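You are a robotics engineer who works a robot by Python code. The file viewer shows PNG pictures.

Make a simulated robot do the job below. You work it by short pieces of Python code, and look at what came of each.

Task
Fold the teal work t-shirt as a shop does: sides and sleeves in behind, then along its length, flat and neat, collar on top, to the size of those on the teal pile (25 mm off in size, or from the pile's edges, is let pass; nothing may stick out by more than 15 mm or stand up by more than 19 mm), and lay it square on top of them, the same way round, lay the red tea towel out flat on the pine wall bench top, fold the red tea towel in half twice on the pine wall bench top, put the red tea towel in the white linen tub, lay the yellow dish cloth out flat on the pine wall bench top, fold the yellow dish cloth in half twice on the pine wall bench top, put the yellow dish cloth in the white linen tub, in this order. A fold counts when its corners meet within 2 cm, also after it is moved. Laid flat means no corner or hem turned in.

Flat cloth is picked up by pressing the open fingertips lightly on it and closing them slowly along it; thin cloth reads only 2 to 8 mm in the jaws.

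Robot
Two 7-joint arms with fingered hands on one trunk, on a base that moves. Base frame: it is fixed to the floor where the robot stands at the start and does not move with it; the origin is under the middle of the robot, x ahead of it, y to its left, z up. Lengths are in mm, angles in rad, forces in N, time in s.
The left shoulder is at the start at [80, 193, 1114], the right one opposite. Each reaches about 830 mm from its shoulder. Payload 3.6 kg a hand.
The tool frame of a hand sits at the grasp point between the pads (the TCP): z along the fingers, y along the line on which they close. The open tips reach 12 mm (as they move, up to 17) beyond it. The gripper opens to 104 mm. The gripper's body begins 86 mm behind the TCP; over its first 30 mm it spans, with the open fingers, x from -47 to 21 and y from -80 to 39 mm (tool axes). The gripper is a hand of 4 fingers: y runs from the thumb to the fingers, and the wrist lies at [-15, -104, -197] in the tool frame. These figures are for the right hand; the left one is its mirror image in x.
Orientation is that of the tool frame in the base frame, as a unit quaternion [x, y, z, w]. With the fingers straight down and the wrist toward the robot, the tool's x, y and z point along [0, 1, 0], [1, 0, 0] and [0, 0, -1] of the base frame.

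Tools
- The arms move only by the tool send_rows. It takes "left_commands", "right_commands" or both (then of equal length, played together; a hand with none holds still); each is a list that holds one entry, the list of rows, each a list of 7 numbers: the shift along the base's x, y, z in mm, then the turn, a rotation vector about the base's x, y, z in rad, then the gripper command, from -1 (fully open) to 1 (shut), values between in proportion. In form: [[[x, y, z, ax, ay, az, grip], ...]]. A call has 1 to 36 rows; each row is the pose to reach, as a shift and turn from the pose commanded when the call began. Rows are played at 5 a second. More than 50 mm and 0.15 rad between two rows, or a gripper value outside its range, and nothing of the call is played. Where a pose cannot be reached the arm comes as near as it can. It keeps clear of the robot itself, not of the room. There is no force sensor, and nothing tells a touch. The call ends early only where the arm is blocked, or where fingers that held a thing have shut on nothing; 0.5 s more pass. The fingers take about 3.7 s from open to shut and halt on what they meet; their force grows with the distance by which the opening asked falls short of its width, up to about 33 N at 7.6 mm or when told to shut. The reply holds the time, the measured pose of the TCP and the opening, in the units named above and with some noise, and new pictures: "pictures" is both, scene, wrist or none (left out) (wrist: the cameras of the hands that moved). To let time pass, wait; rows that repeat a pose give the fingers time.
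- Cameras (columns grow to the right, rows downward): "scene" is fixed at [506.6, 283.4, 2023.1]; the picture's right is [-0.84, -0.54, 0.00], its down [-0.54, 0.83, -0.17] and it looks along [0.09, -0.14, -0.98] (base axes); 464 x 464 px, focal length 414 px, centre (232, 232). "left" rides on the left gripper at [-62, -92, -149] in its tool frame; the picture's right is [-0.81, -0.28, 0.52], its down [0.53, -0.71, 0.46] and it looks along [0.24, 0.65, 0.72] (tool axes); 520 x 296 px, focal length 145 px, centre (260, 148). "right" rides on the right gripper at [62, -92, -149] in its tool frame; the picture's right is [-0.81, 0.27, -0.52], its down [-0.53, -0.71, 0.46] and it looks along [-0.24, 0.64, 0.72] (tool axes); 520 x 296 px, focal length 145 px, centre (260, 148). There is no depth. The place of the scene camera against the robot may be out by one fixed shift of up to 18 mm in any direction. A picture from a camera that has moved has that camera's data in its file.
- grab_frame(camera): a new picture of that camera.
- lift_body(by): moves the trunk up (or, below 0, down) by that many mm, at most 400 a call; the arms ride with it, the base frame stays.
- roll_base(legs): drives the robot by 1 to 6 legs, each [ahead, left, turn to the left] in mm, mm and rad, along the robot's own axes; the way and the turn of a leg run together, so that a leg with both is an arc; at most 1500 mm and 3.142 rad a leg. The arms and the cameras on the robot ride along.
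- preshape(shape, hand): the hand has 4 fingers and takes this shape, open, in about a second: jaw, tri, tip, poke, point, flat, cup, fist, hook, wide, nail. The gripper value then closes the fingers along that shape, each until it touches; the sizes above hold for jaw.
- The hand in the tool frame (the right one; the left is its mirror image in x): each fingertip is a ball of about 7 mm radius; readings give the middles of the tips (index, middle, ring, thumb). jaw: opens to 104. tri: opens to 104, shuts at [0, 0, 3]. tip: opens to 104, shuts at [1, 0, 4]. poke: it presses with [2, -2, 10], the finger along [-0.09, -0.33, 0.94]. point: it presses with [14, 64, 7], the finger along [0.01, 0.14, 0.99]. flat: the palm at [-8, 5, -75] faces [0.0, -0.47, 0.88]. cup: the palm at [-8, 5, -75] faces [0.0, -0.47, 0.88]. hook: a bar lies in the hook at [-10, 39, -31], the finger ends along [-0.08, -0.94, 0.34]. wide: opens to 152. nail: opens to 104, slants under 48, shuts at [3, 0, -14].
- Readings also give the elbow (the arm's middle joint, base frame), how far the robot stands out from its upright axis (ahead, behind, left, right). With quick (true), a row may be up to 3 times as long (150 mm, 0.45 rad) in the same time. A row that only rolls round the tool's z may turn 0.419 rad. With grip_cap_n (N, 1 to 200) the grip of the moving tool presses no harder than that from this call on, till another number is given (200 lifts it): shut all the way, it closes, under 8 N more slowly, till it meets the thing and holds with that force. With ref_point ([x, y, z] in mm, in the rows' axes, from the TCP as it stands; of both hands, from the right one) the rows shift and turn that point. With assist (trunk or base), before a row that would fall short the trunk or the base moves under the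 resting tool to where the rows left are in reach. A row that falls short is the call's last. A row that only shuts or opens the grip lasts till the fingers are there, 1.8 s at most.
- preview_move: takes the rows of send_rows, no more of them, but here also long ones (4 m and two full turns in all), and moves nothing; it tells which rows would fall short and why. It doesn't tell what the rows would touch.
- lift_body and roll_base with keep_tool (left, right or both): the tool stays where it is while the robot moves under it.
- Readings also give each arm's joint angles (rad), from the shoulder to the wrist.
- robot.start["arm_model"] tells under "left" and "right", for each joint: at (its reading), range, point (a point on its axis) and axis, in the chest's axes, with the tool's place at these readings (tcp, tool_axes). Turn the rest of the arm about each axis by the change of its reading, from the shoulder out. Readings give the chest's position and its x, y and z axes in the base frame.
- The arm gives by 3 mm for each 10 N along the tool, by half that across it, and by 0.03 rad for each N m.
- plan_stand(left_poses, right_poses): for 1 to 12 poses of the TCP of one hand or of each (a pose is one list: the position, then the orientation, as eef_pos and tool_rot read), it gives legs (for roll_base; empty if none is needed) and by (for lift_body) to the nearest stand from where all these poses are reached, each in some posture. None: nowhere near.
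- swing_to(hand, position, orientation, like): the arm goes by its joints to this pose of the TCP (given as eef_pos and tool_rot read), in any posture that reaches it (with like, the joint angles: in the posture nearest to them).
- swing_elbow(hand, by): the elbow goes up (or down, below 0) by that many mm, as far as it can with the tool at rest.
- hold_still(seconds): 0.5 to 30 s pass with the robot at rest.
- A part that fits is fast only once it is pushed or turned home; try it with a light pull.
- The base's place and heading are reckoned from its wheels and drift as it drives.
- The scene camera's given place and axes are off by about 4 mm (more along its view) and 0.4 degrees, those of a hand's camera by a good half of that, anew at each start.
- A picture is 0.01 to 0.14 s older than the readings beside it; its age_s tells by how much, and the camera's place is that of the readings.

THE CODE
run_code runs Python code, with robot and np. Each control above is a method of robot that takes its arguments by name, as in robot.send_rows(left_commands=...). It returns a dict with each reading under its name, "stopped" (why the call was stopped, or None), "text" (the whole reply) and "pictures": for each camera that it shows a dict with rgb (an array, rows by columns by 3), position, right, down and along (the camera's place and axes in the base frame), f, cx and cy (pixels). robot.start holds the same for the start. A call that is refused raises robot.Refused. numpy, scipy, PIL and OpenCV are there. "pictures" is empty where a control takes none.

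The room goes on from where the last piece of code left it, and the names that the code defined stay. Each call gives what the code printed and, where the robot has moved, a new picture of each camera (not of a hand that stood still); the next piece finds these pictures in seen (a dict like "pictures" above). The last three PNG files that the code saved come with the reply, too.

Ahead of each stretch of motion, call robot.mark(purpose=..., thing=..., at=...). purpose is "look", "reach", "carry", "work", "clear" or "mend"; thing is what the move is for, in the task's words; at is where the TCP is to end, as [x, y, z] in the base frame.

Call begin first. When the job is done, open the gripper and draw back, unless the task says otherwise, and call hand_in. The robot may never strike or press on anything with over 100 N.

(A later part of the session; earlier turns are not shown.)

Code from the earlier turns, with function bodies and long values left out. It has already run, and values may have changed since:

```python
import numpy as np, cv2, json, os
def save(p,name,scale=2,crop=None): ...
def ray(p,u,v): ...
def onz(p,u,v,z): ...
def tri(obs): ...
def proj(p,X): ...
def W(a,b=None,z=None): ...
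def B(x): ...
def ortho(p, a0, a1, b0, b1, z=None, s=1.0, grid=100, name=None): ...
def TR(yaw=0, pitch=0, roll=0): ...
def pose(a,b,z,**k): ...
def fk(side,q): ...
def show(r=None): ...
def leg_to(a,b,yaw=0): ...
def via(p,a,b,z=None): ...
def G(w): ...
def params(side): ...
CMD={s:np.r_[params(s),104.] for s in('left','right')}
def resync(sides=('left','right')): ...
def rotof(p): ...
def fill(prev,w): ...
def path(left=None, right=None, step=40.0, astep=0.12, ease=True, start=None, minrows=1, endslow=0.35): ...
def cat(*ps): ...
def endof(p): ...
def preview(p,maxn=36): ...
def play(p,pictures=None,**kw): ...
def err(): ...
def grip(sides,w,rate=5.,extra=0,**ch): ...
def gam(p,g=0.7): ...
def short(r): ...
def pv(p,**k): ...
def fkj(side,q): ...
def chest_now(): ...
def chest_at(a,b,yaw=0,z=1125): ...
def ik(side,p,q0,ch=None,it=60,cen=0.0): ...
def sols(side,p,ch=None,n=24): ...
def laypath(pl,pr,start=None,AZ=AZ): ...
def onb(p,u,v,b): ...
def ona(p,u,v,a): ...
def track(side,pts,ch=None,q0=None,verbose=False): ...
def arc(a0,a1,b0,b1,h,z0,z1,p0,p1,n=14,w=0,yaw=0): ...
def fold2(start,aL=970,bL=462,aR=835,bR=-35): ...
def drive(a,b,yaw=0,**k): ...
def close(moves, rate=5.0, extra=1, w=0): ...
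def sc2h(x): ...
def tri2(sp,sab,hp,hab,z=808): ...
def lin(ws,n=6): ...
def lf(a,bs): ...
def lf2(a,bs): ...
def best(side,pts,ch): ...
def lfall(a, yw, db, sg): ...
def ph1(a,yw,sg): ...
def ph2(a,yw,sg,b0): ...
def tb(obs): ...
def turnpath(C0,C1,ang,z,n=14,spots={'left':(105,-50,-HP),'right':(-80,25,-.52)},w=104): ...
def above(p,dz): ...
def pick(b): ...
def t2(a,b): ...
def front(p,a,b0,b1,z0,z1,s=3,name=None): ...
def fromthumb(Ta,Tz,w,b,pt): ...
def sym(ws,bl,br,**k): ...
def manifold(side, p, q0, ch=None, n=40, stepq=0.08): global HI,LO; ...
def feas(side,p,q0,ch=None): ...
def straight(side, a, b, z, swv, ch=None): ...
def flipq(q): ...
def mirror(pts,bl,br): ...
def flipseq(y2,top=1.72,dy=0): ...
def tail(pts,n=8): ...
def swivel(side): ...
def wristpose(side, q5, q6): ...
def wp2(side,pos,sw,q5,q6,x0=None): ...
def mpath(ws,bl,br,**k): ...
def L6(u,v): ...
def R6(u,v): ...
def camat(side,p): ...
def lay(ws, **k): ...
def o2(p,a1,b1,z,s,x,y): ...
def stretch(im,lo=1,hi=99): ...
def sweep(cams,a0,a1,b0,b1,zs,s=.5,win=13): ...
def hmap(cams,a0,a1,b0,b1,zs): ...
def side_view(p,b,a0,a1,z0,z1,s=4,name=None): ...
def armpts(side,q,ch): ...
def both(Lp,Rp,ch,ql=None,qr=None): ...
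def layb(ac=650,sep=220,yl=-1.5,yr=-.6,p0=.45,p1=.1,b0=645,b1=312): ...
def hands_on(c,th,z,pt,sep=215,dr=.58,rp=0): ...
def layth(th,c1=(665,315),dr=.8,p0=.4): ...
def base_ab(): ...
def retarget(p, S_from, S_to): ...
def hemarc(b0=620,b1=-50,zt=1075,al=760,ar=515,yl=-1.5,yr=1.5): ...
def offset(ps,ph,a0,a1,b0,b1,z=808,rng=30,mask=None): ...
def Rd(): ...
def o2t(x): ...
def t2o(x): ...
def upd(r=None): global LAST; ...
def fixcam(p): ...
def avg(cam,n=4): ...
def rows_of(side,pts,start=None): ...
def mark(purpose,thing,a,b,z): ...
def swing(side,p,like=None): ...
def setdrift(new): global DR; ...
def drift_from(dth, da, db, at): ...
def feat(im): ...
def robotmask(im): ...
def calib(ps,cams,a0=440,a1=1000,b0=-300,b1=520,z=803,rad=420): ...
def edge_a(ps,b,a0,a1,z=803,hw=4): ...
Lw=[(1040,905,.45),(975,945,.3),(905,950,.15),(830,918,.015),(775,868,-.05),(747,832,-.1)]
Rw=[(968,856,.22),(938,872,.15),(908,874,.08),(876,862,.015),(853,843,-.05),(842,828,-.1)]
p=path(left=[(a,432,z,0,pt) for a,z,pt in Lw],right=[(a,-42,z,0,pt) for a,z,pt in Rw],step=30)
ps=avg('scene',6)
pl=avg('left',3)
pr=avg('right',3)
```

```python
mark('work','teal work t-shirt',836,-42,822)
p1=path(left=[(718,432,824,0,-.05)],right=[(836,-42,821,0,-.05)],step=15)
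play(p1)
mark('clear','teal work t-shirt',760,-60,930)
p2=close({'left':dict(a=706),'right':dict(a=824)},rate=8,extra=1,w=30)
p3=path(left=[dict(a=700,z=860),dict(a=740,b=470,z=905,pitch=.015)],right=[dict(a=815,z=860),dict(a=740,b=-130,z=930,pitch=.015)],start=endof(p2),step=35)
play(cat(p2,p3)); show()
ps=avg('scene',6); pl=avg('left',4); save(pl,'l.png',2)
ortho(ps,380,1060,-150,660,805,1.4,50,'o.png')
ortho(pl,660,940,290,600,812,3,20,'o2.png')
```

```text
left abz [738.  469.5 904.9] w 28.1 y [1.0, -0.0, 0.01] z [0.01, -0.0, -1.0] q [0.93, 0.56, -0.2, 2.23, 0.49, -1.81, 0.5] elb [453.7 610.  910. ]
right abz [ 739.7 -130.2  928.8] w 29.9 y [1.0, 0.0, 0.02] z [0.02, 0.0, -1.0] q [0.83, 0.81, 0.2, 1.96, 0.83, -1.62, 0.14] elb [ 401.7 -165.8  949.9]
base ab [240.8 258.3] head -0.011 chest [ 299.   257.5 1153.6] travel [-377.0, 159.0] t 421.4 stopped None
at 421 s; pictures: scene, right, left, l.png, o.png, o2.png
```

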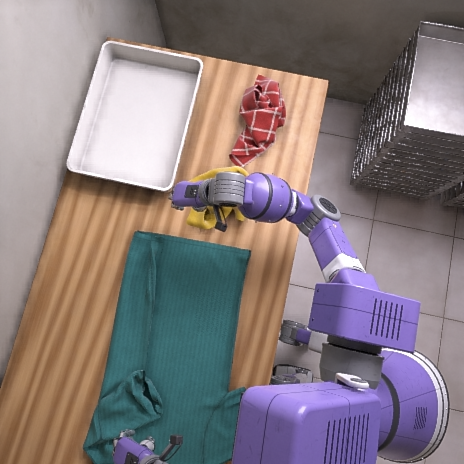

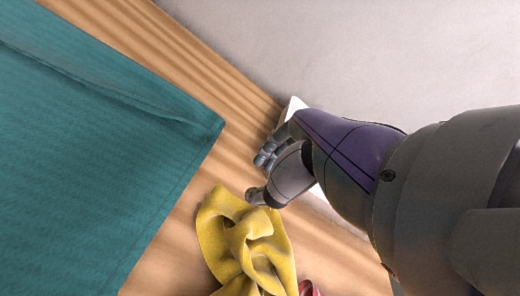

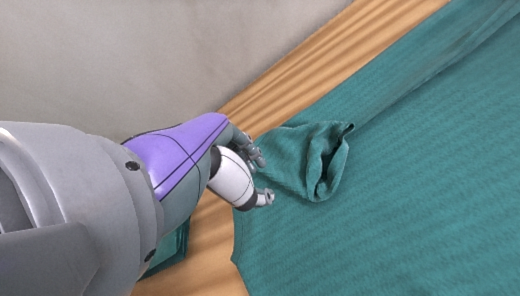

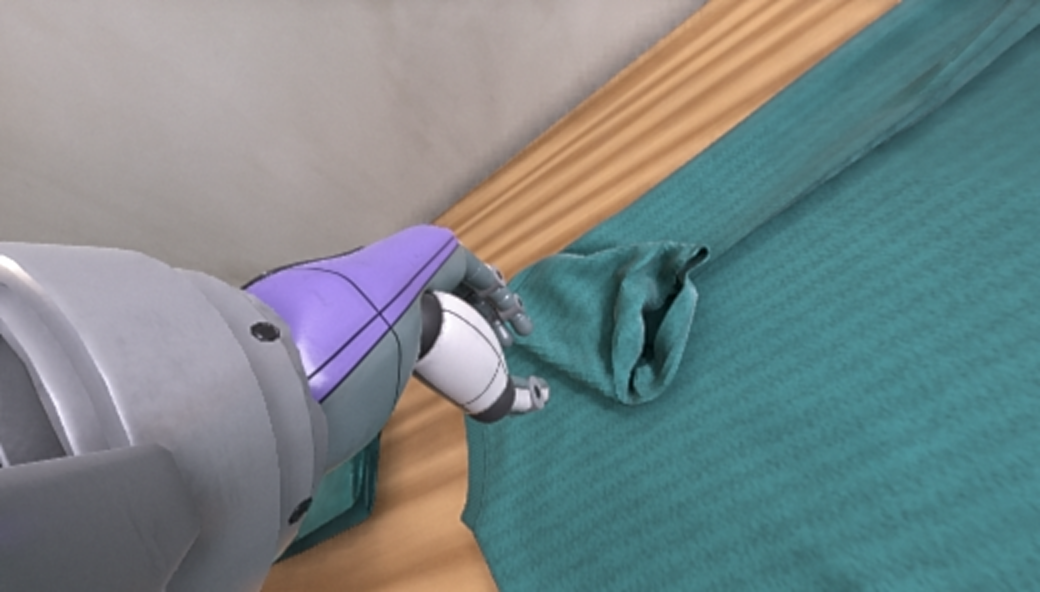

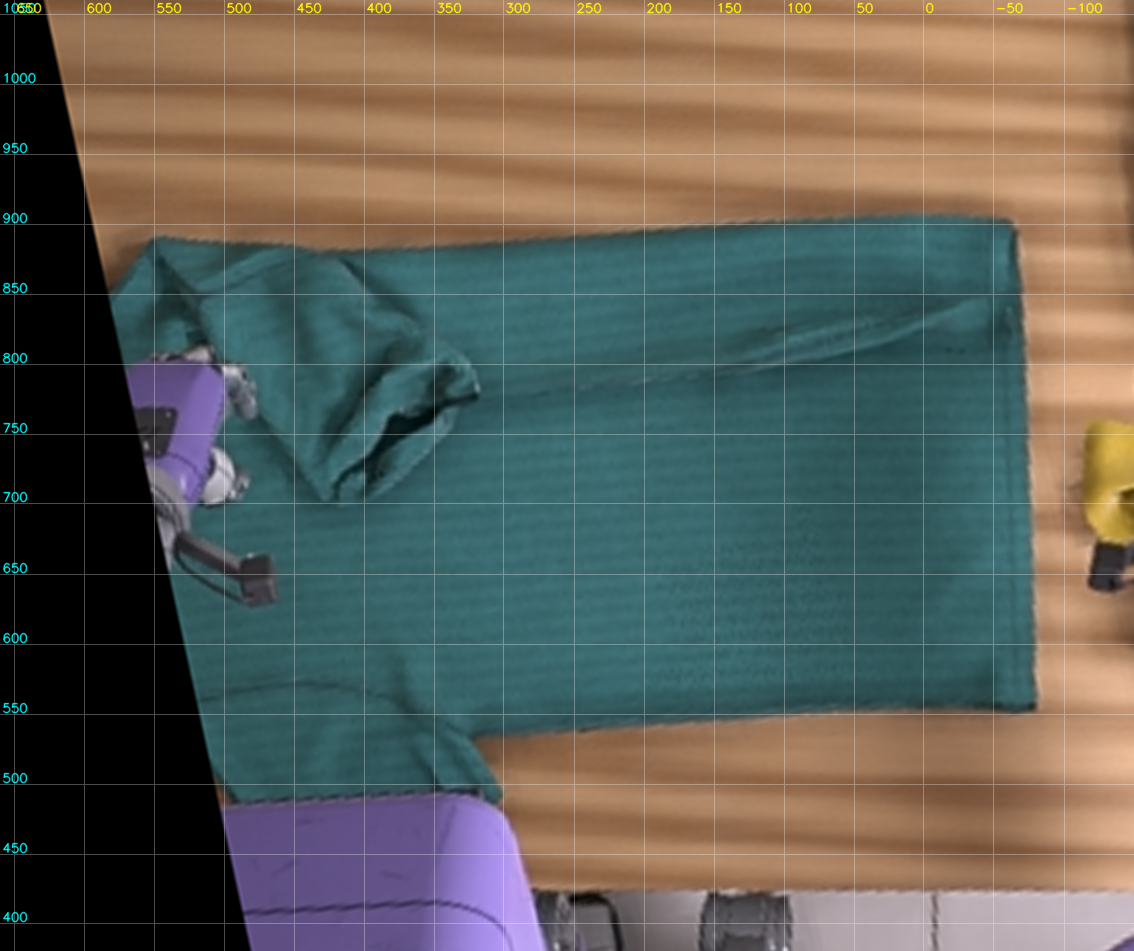

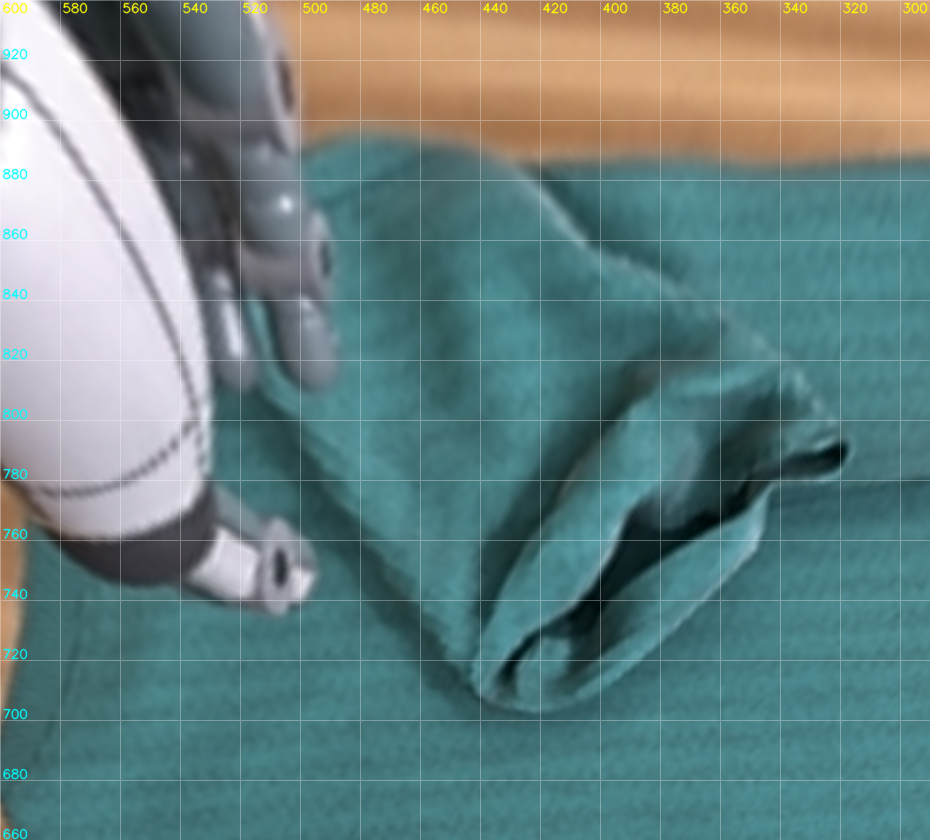

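```python
mark('mend','teal work t-shirt',735,412,817)
yw=.6;u=np.array([np.cos(yw),np.sin(yw)])
c=np.array([729,408])
p1=path(left=[dict(a=c[0],b=c[1]+10,z=865,yaw=.45,w=50),dict(a=c[0],b=c[1],z=845,yaw=yw,w=52)],step=25)
print(pv(p1)); play(p1); show()
pl=avg('left',4); save(pl,'l.png',5,crop=(200,110,380,260))
ps=avg('scene',4)
ortho(pl,660,860,300,500,812,4,20,'o2.png')
```

```text
7 rows: every row is in reach
left abz [726.3 407.1 845.1] w 50.4 y [0.82, 0.57, 0.01] z [0.01, -0.0, -1.0] q [0.87, 0.2, -0.44, 2.14, -0.26, -2.01, 0.89] elb [448.7 497.8 862. ]
right abz [ 739.9 -130.2  928.6] w 29.9 y [1.0, -0.0, 0.02] z [0.02, -0.0, -1.0] q [0.83, 0.81, 0.19, 1.96, 0.83, -1.62, 0.15] elb [ 401.7 -165.8  949.9]
base ab [240.9 258.2] head -0.011 chest [ 298.9  257.4 1153.4] travel [-377.0, 159.0] t 423.2 stopped None
at 423 s; pictures: scene, left, l.png, o2.png
```

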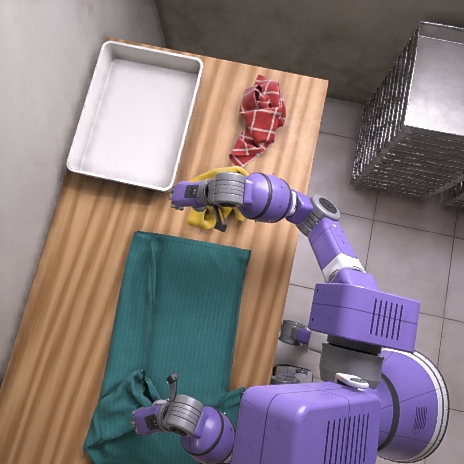

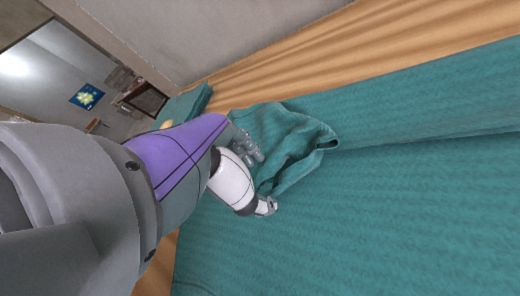

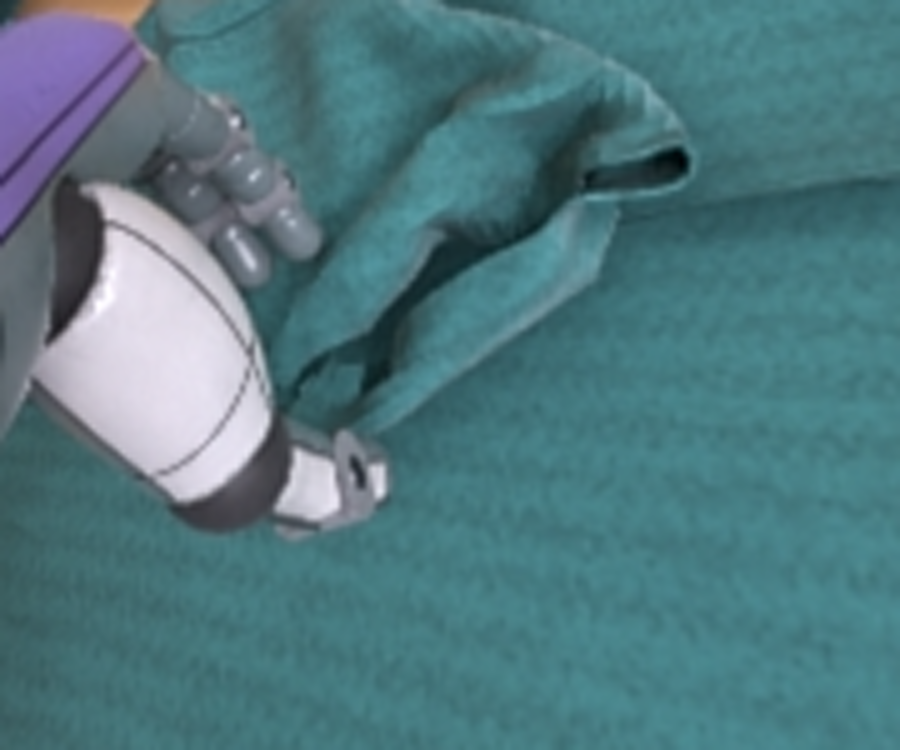

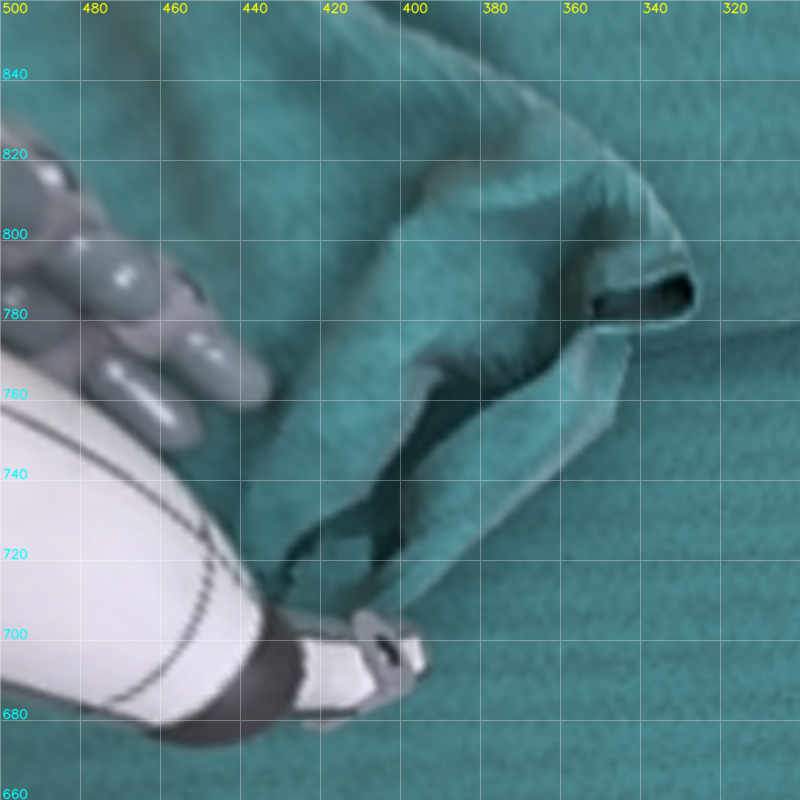

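```python
p1=path(left=[dict(a=732,b=409,z=816.5,w=56,pitch=0.015)],step=15)
play(p1)
play(close({'left':dict(a=733,b=410)},rate=6,extra=1),grip_cap_n=20); show()
play(path(left=[dict(a=750,b=414,z=870,yaw=.5)],step=25)); show()
pl=avg('left',4); save(pl,'l.png',2)
```

```text
left abz [729.9 408.  817.9] w 12.2 y [0.82, 0.57, 0.01] z [0.01, 0.0, -1.0] q [0.82, 0.21, -0.45, 2.09, -0.26, -1.92, 0.92] elb [433.8 500.7 856. ]
right abz [ 739.4 -130.8  928.9] w 29.9 y [1.0, -0.0, 0.02] z [0.02, 0.0, -1.0] q [0.83, 0.81, 0.19, 1.96, 0.83, -1.62, 0.15] elb [ 401.7 -165.8  949.9]
base ab [240.7 258.2] head -0.011 chest [ 298.2  256.7 1153.4] travel [-377.0, 159.0] t 427.4 stopped None
left abz [747.5 413.2 870.6] w 10.9 y [0.88, 0.47, 0.01] z [0.01, 0.0, -1.0] q [0.95, 0.21, -0.39, 2.12, -0.16, -2.0, 0.78] elb [470.5 503.1 873.9]
right abz [ 739.9 -130.3  928.9] w 29.9 y [1.0, -0.0, 0.02] z [0.02, -0.0, -1.0] q [0.83, 0.81, 0.19, 1.96, 0.83, -1.62, 0.15] elb [ 401.7 -165.8  949.9]
base ab [240.8 258.3] head -0.011 chest [ 299.   257.5 1153.4] travel [-377.0, 159.0] t 428.6 stopped None
at 429 s; pictures: scene, left, l.png
```

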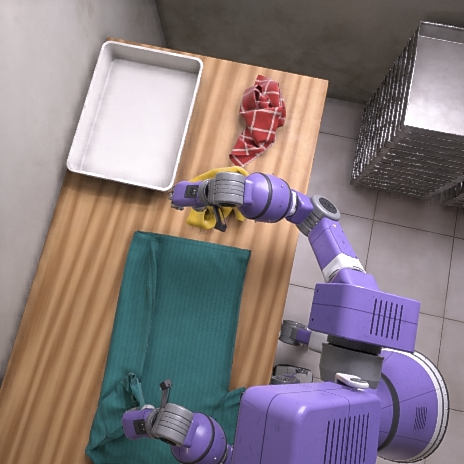

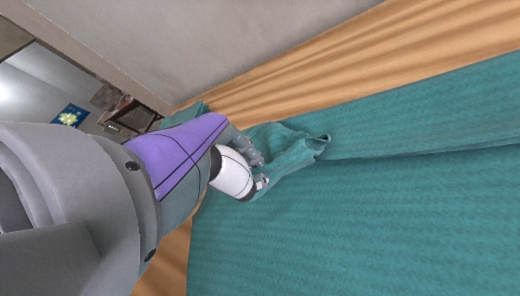

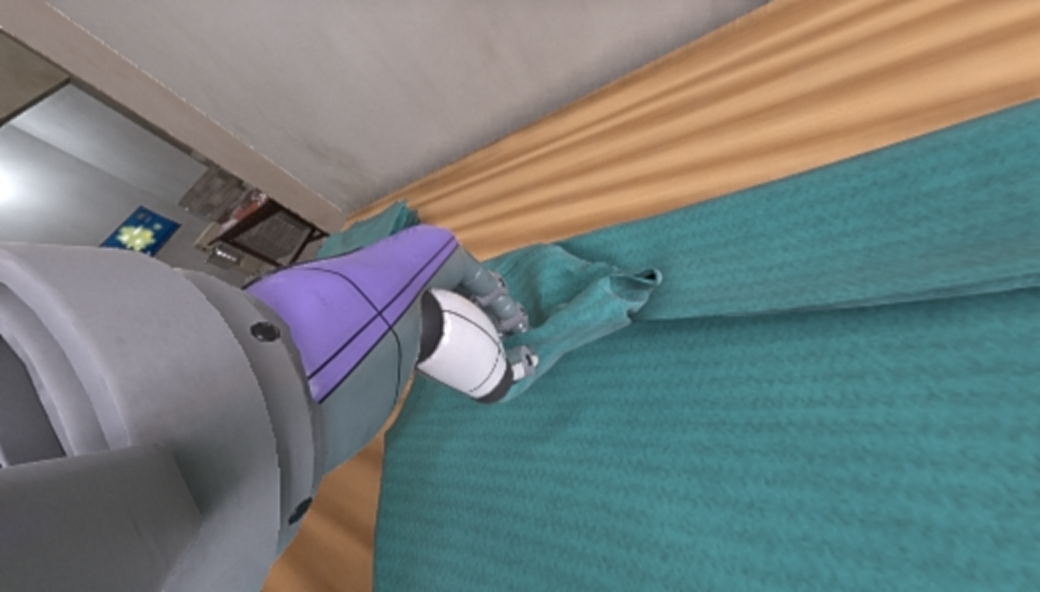

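```python
mark('mend','teal work t-shirt',945,432,955)
p=path(left=[dict(a=815,b=422,z=945,yaw=.35),dict(a=885,b=430,z=982,yaw=.2),dict(a=945,b=432,z=958,yaw=.1,pitch=.1)],step=30)
print(pv(p)); play(p); show()
pl=avg('left',4); save(pl,'l.png',2); ps=avg('scene',4); pr=avg('right',4); save(pr,'r.png',4,crop=(0,0,260,150))
ortho(ps,380,1060,-150,660,805,1.4,50,'o.png')
```

```text
10 rows: every row is in reach
left abz [941.9 430.9 957.7] w 10.9 y [0.99, 0.1, 0.09] z [0.09, 0.0, -1.0] q [1.47, 0.2, -0.29, 1.38, 0.18, -1.55, 0.33] elb [585.6 500.3 986. ]
right abz [ 739.9 -130.3  928.7] w 29.9 y [1.0, -0.0, 0.02] z [0.02, -0.0, -1.0] q [0.83, 0.81, 0.19, 1.96, 0.83, -1.62, 0.15] elb [ 401.7 -165.8  951. ]
base ab [240.8 258.3] head -0.011 chest [ 298.9  257.4 1153.7] travel [-377.0, 159.0] t 431.2 stopped None
at 432 s; pictures: scene, left, l.png, r.png, o.png
```

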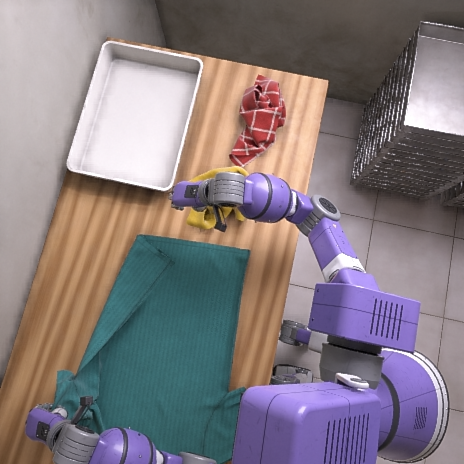

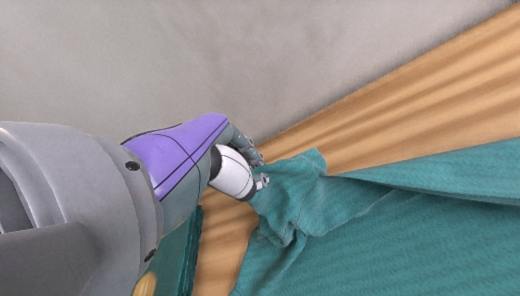

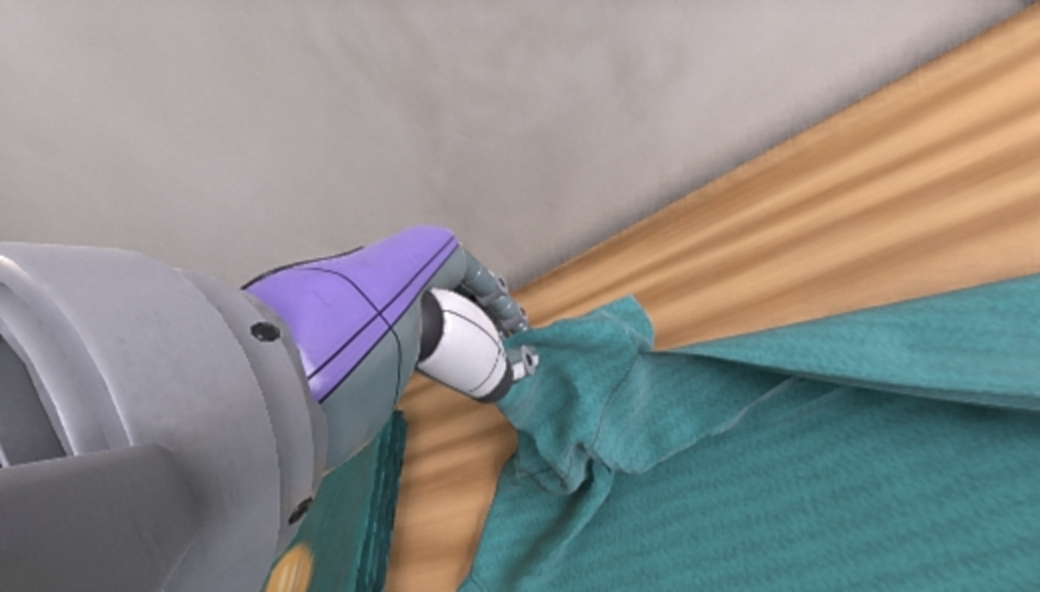

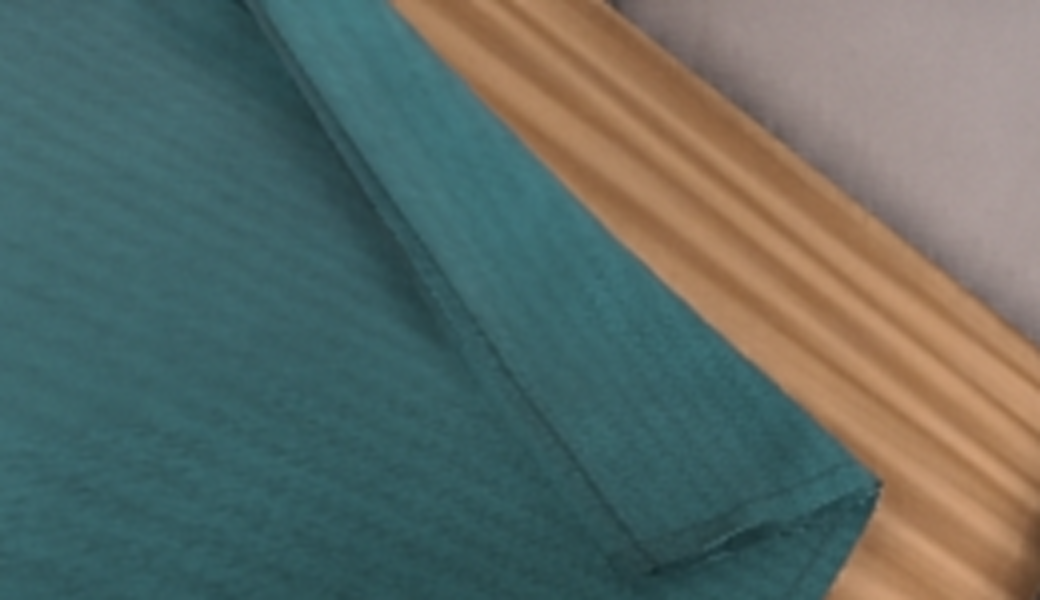

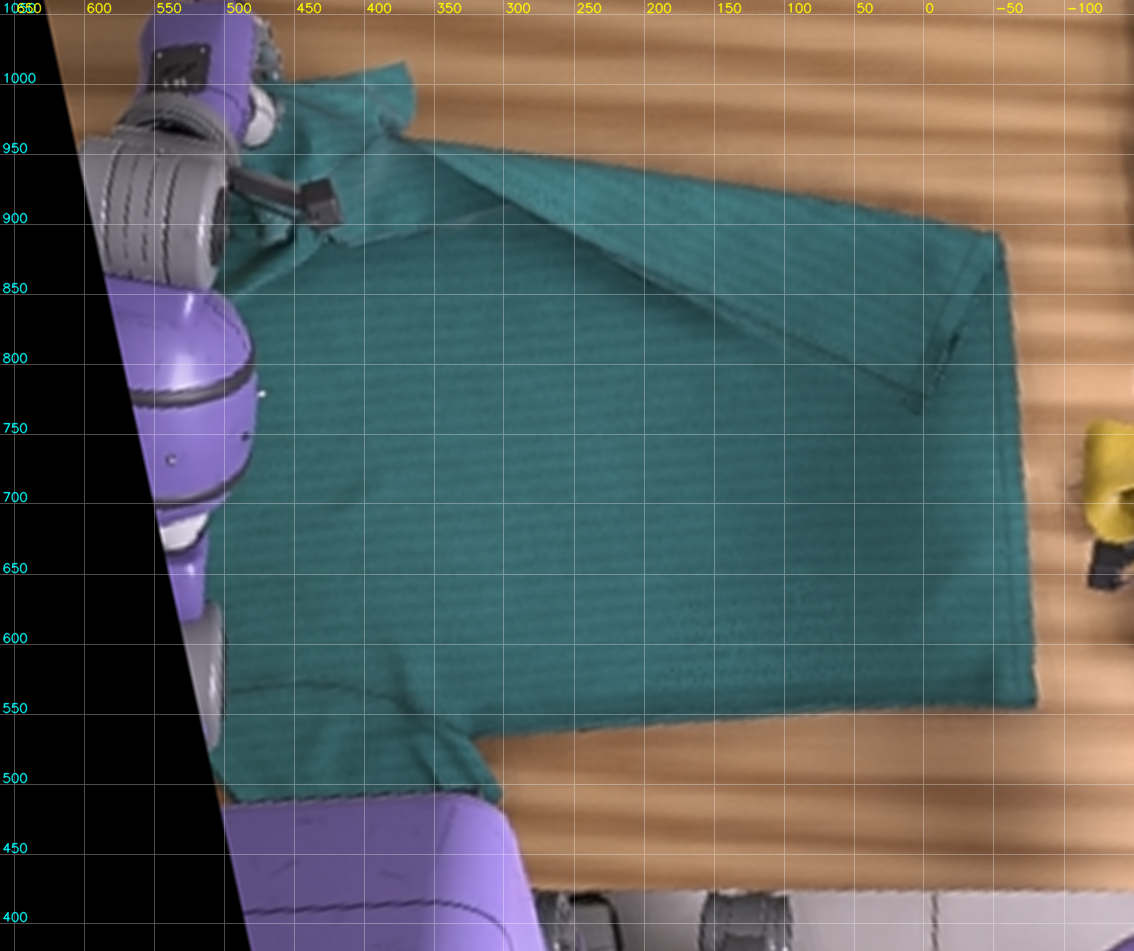

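```python
mark('mend','teal work t-shirt',768,412,830)
p=path(left=[dict(a=900,b=422,z=972,yaw=.2,pitch=.05),dict(a=835,b=416,z=938,yaw=.35,pitch=.015),dict(a=790,b=413,z=880,yaw=.45),dict(a=766,b=412,z=830,yaw=.5)],step=28)
print(pv(p)); play(p); show()
pl=avg('left',4); save(pl,'l.png',2); ps=avg('scene',4)
ortho(ps,380,1060,-150,660,805,1.4,50,'o.png')
for b in (540,500,460,420,380,340,300,240,180,120,60,0,-40): print(b,edge_a(ps,b,860,990,z=807))
```

```text
11 rows: every row is in reach
left abz [763.5 411.  829.4] w 10.7 y [0.88, 0.48, 0.01] z [0.01, -0.0, -1.0] q [0.91, 0.24, -0.43, 2.01, -0.14, -1.85, 0.86] elb [459.5 511.1 871. ]
right abz [ 739.9 -130.2  928.7] w 29.9 y [1.0, -0.0, 0.02] z [0.02, -0.0, -1.0] q [0.83, 0.81, 0.19, 1.96, 0.83, -1.62, 0.15] elb [ 401.7 -165.8  951. ]
base ab [240.8 258.3] head -0.011 chest [ 298.8  257.4 1153.9] travel [-377.0, 159.0] t 434.5 stopped None
540 [895.0]
500 [899.2]
460 [900.7]
420 [897.4]
380 [900.2]
340 [901.2]
300 [905.2]
240 [911.4]
180 [919.3]
120 [921.6]
60 [914.2]
0 [903.3]
-40 [893.9]
at 435 s; pictures: scene, left, l.png, o.png
```

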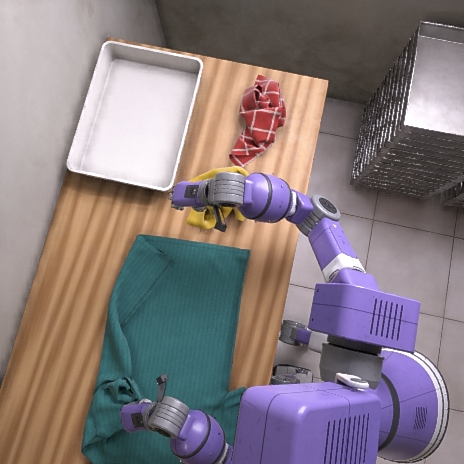

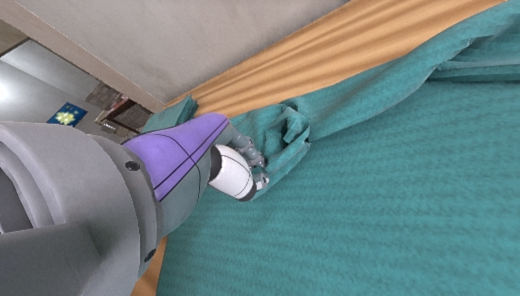

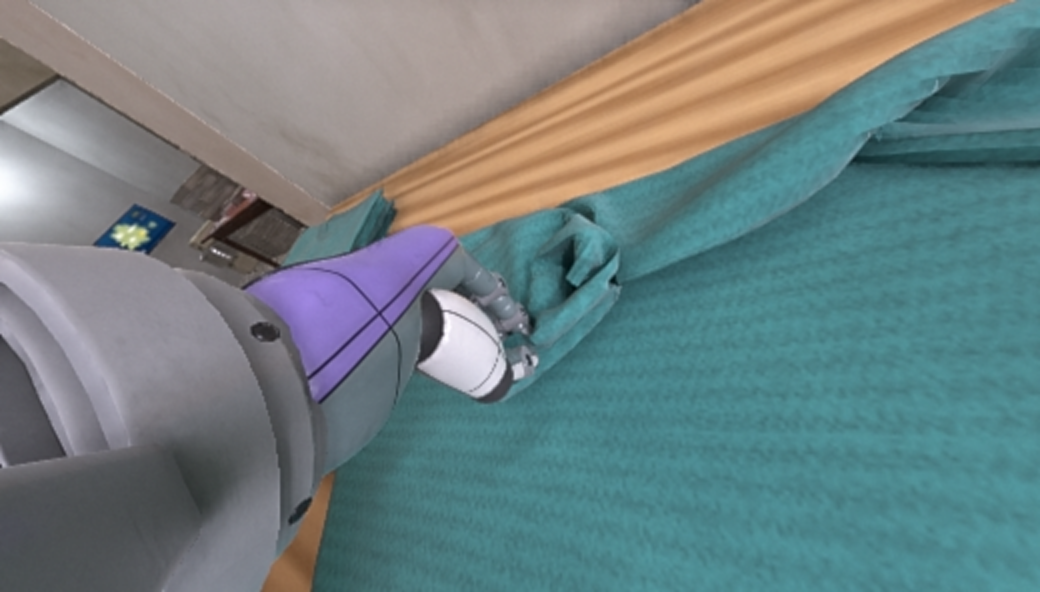

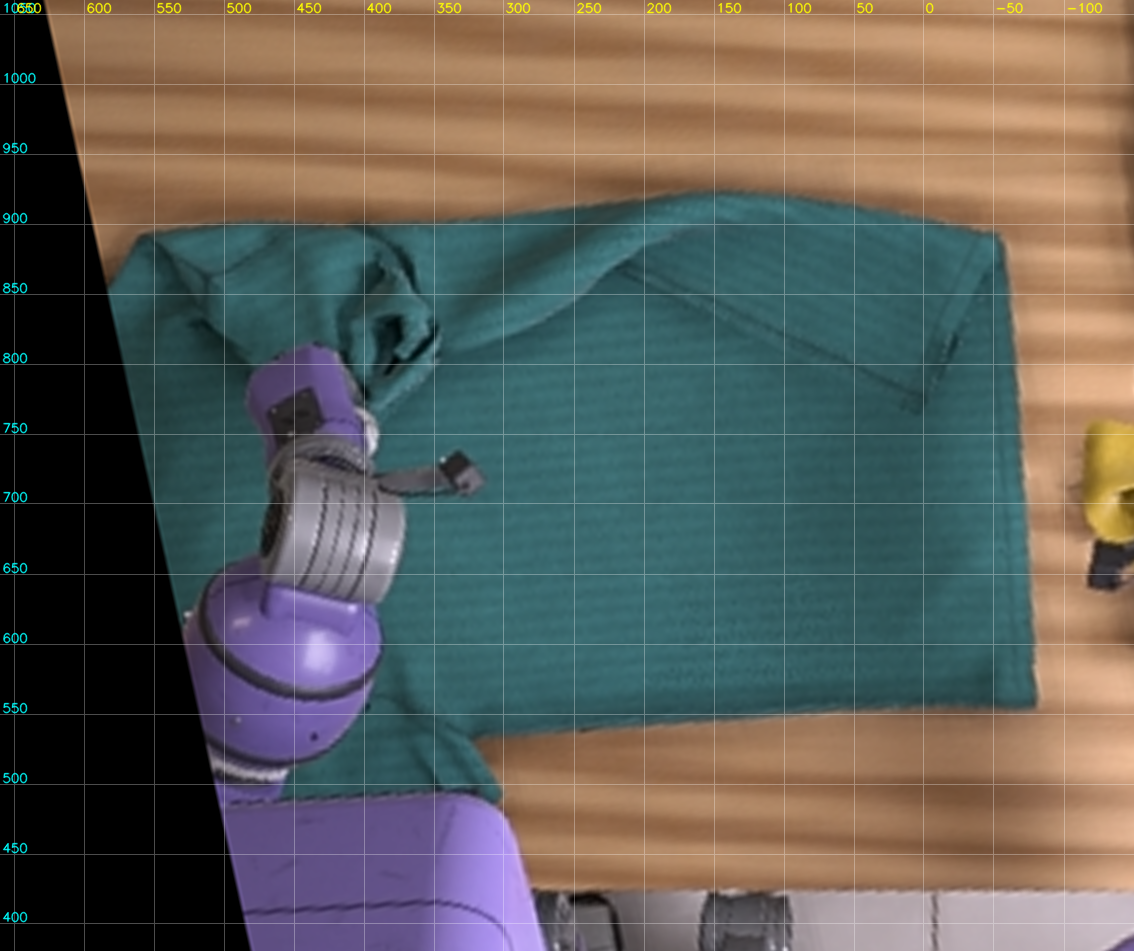

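```python
mark('mend','teal work t-shirt',792,-2,815)
p=path(right=[dict(a=770,b=-60,z=900,yaw=.6),dict(a=790,b=-6,z=850,yaw=1.15,w=36)],step=35)
print(pv(p)); play(p); show()
pr=avg('right',6); save(pr,'r.png',5,crop=(160,100,340,250))
ortho(pr,720,920,-100,100,806,4,20,'o2.png')
```

```text
12 rows: every row is in reach
left abz [763.6 411.3 829.8] w 10.7 y [0.88, 0.48, 0.01] z [0.01, -0.0, -1.0] q [0.91, 0.24, -0.43, 2.01, -0.14, -1.85, 0.86] elb [459.5 511.1 871. ]
right abz [790.   -6.  848.8] w 34.6 y [0.4, 0.91, 0.02] z [0.01, 0.02, -1.0] q [1.15, 0.64, -0.22, 1.44, 1.27, -1.59, -0.94] elb [ 484.3 -117.7  955. ]
base ab [240.9 258.2] head -0.011 chest [ 298.8  257.4 1153.9] travel [-377.0, 159.0] t 437.5 stopped None
at 438 s; pictures: scene, right, r.png, o2.png
```

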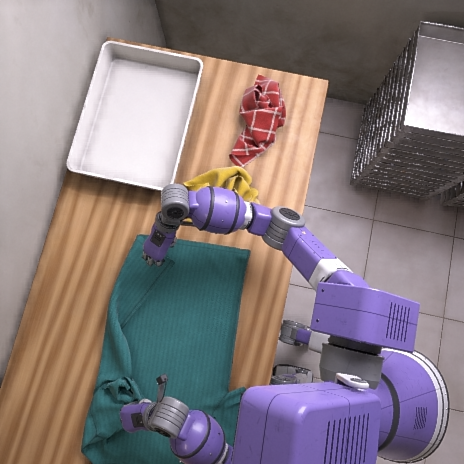

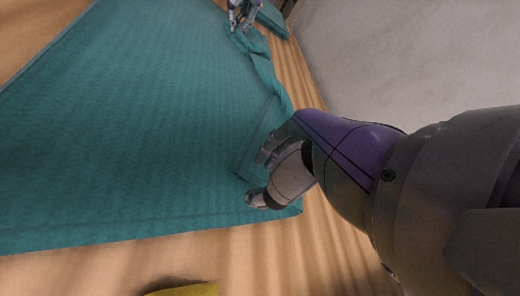

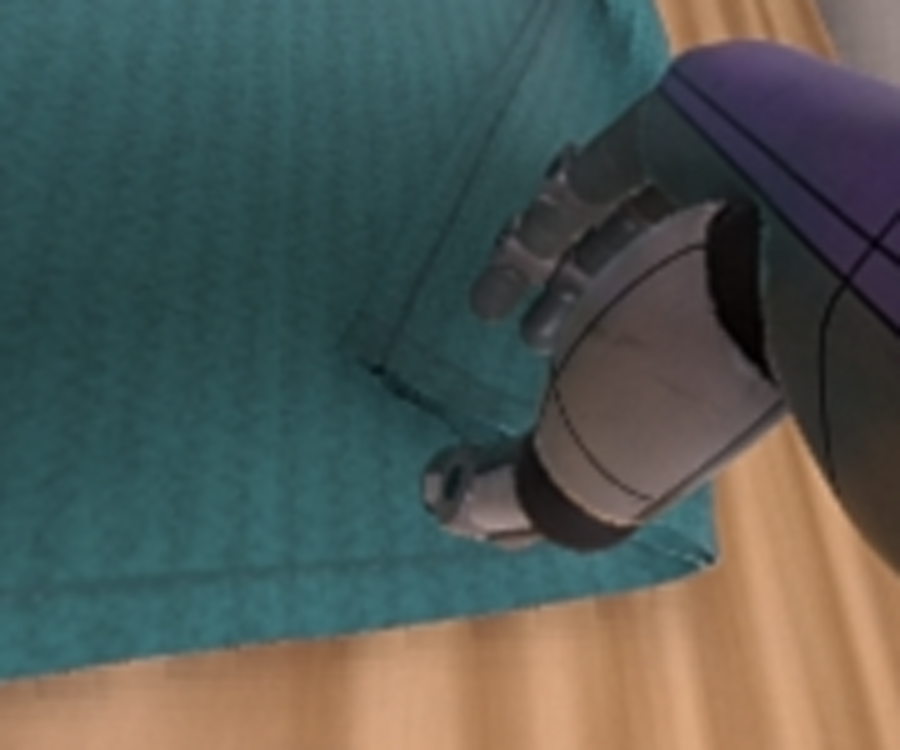

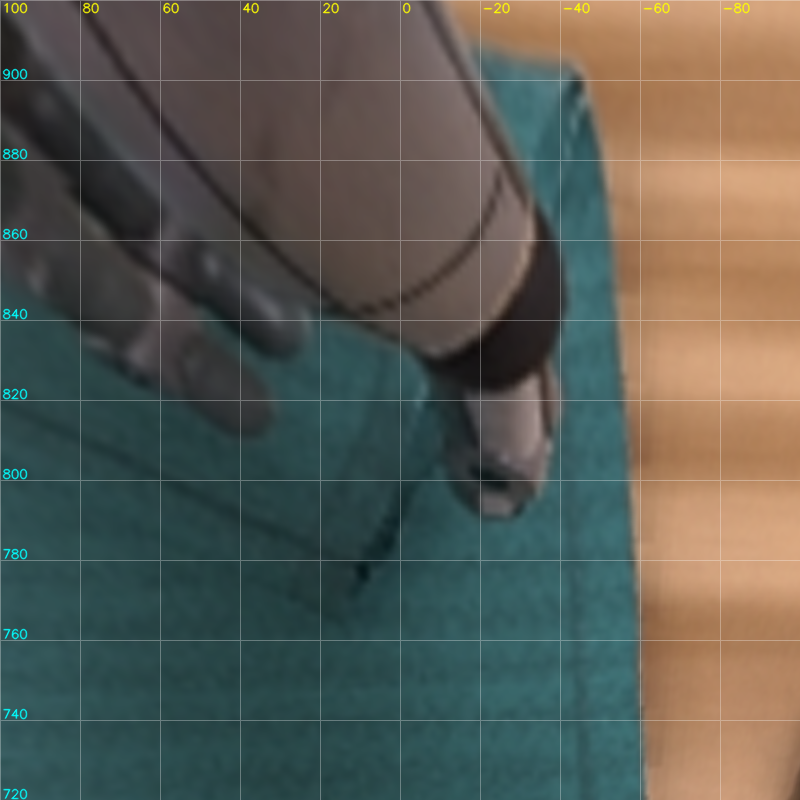

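```python
p1=path(right=[dict(a=798.6,b=7,z=832,w=28,pitch=.015),dict(z=815.8)],step=15)
play(p1); show()
play(close({'right':dict(a=804,b=19.5)},rate=5,extra=1),grip_cap_n=16); show()
play(path(right=[dict(z=845,b=12)],step=15)); show()
pr=avg('right',4); save(pr,'r.png',2); save(pr,'r2.png',5,crop=(160,100,340,250))
```

```text
left abz [763.5 411.3 829.9] w 10.7 y [0.88, 0.48, 0.01] z [0.01, -0.0, -1.0] q [0.91, 0.24, -0.43, 2.01, -0.14, -1.85, 0.86] elb [459.5 511.1 871. ]
right abz [798.3   6.9 815. ] w 27.6 y [0.41, 0.91, 0.02] z [0.01, 0.02, -1.0] q [1.14, 0.59, -0.26, 1.38, 1.23, -1.52, -0.99] elb [ 486.3 -105.7  945. ]
base ab [240.9 258.2] head -0.011 chest [ 298.8  257.6 1153.9] travel [-377.0, 159.0] t 439.1 stopped None
left abz [763.4 411.4 829.9] w 10.7 y [0.88, 0.48, 0.01] z [0.01, -0.0, -1.0] q [0.91, 0.24, -0.43, 2.01, -0.14, -1.85, 0.86] elb [459.5 511.1 871. ]
right abz [803.3  19.4 815.2] w 9.6 y [0.41, 0.91, 0.02] z [0.01, 0.02, -1.0] q [1.15, 0.57, -0.28, 1.37, 1.22, -1.52, -0.97] elb [491.7 -99.  945. ]
base ab [240.9 258.2] head -0.011 chest [ 298.7  257.5 1153.9] travel [-377.0, 159.0] t 441.1 stopped None
left abz [763.5 411.3 829.9] w 10.7 y [0.88, 0.48, 0.01] z [0.01, -0.0, -1.0] q [0.91, 0.24, -0.43, 2.01, -0.14, -1.85, 0.86] elb [459.5 511.1 871. ]
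right abz [803.7  11.7 843.4] w 8.3 y [0.41, 0.91, 0.02] z [0.01, 0.02, -1.0] q [1.19, 0.59, -0.26, 1.4, 1.24, -1.57, -0.93] elb [ 497.  -105.1  955. ]
base ab [240.8 258.3] head -0.011 chest [ 298.8  257.4 1153.9] travel [-377.0, 159.0] t 442.3 stopped None
at 442 s; pictures: scene, right, r.png, r2.png
```

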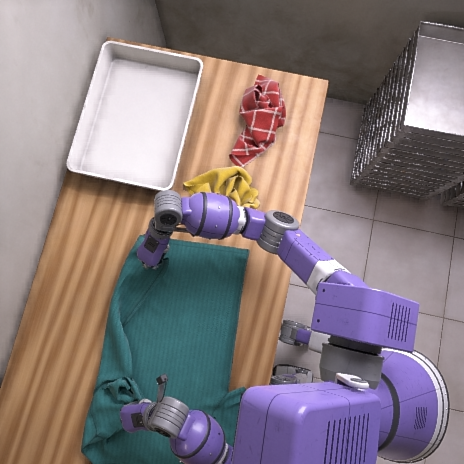

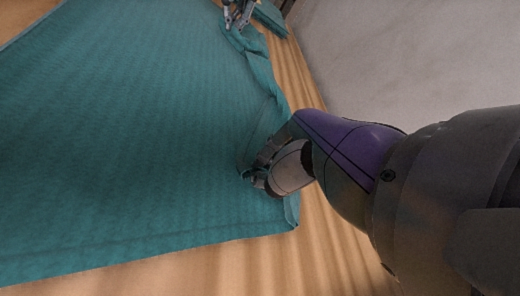

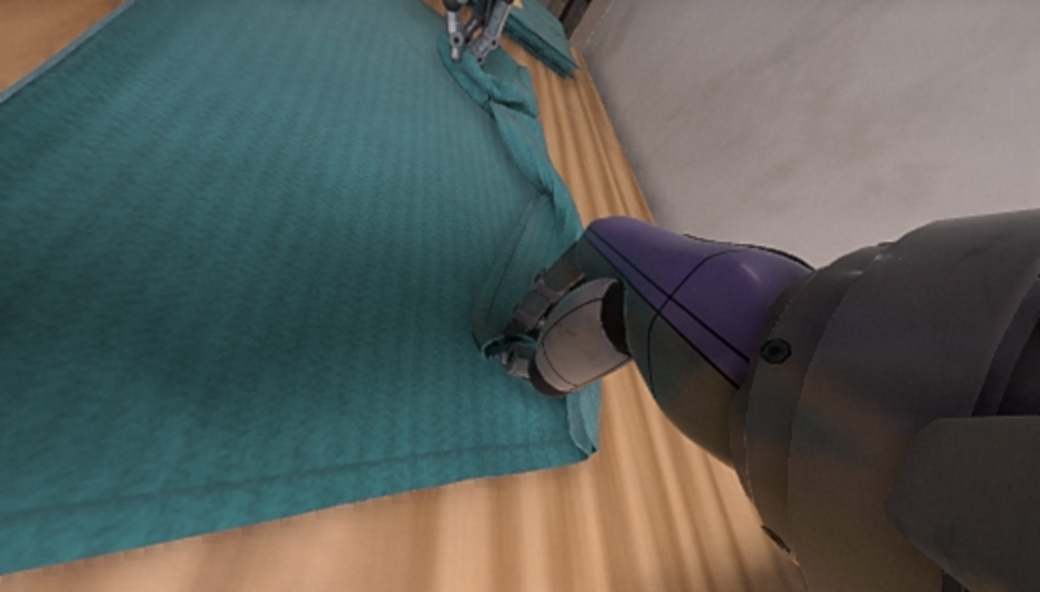

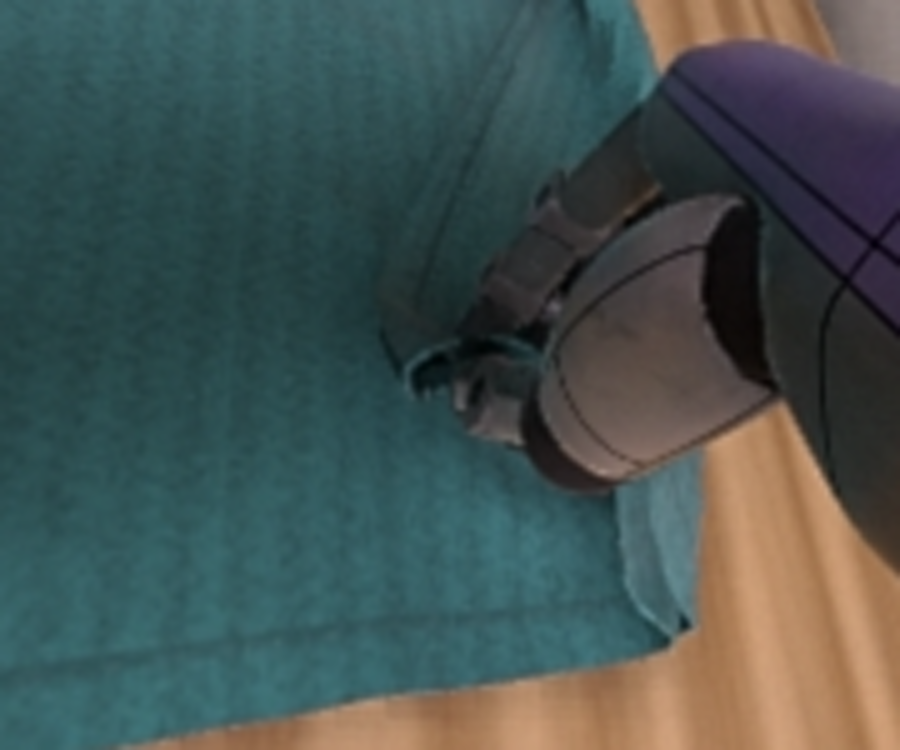

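```python
p1=path(right=[dict(b=19.5,z=816)],step=15)
p2=close({'right':dict(a=797.5,b=5,z=816)},rate=5,extra=1,w=32); p2['right'][:,:3]=np.linspace([804,19.5,816],[797.5,5,816],len(p2['right']))
play(cat(p1,p2)); show()
pr=avg('right',6); save(pr,'r.png',2); save(pr,'r2.png',5,crop=(160,100,340,250))
```

```text
left abz [763.6 411.4 829.8] w 10.7 y [0.88, 0.48, 0.01] z [0.01, -0.0, -1.0] q [0.91, 0.24, -0.43, 2.01, -0.14, -1.85, 0.86] elb [459.5 511.1 871. ]
right abz [797.7   4.5 815.4] w 33.0 y [0.41, 0.91, 0.02] z [0.01, 0.02, -1.0] q [1.14, 0.6, -0.26, 1.37, 1.24, -1.52, -0.99] elb [ 485.9 -106.6  946. ]
base ab [240.9 258.2] head -0.011 chest [ 298.8  257.6 1153.9] travel [-377.0, 159.0] t 445.2 stopped None
at 445 s; pictures: scene, right, r.png, r2.png
```

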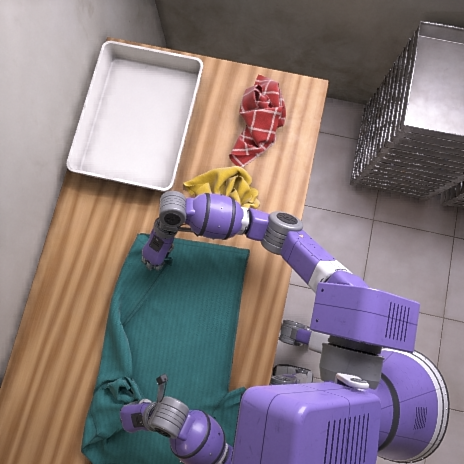

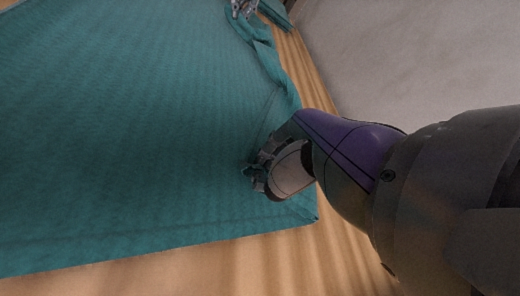

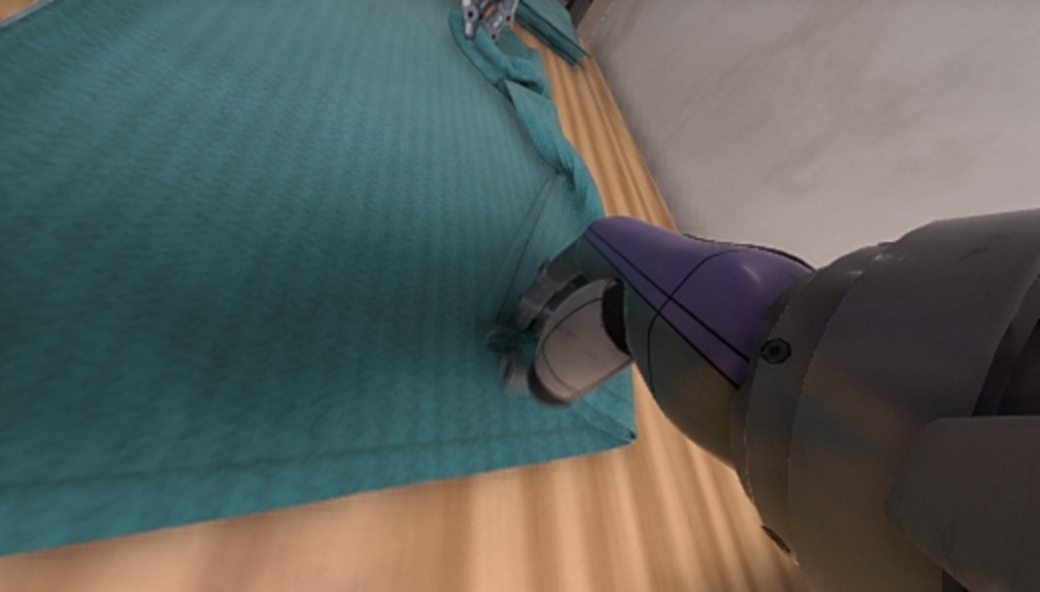

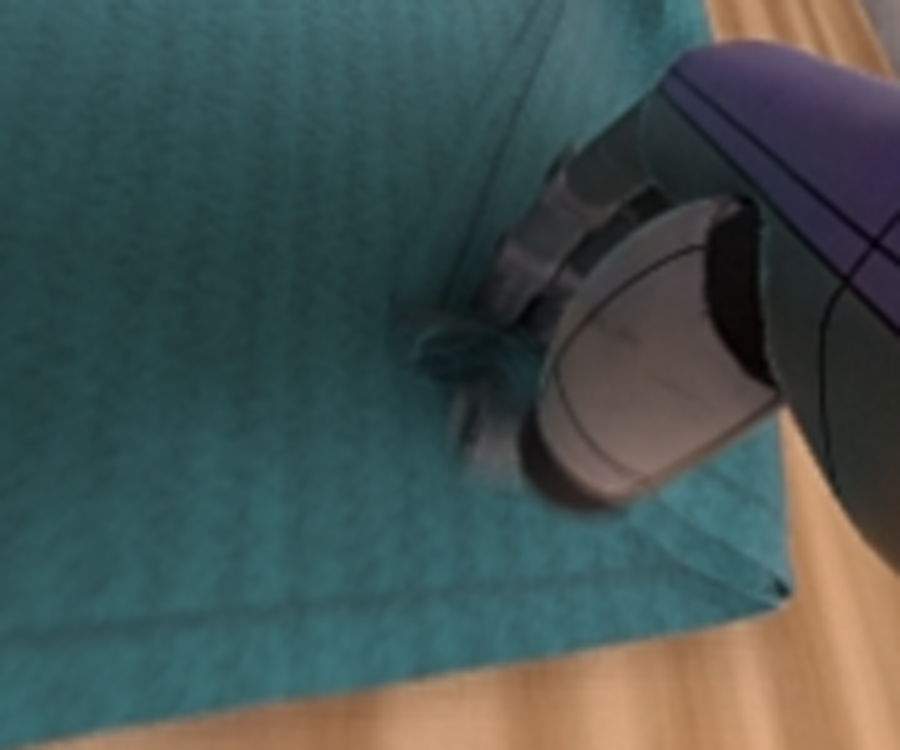

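```python
r=robot.grab_frame(camera='right'); print({k:v for k,v in r.items() if k not in('pictures','text')}); print(r['text'][:600])
pr=avg('right',6); save(pr,'r2.png',5,crop=(160,100,340,250)); print(CMD)
```

```text
{'stopped': None, 'taken': ''}
taken
{'left': array([766. , 412. , 830. ,   0.5,   0. ,  -0. ,   0. ]), 'right': array([797.5,   5. , 816. ,   1.2,   0. ,  -0. ,  32. ])}
at 446 s; pictures: r2.png
```

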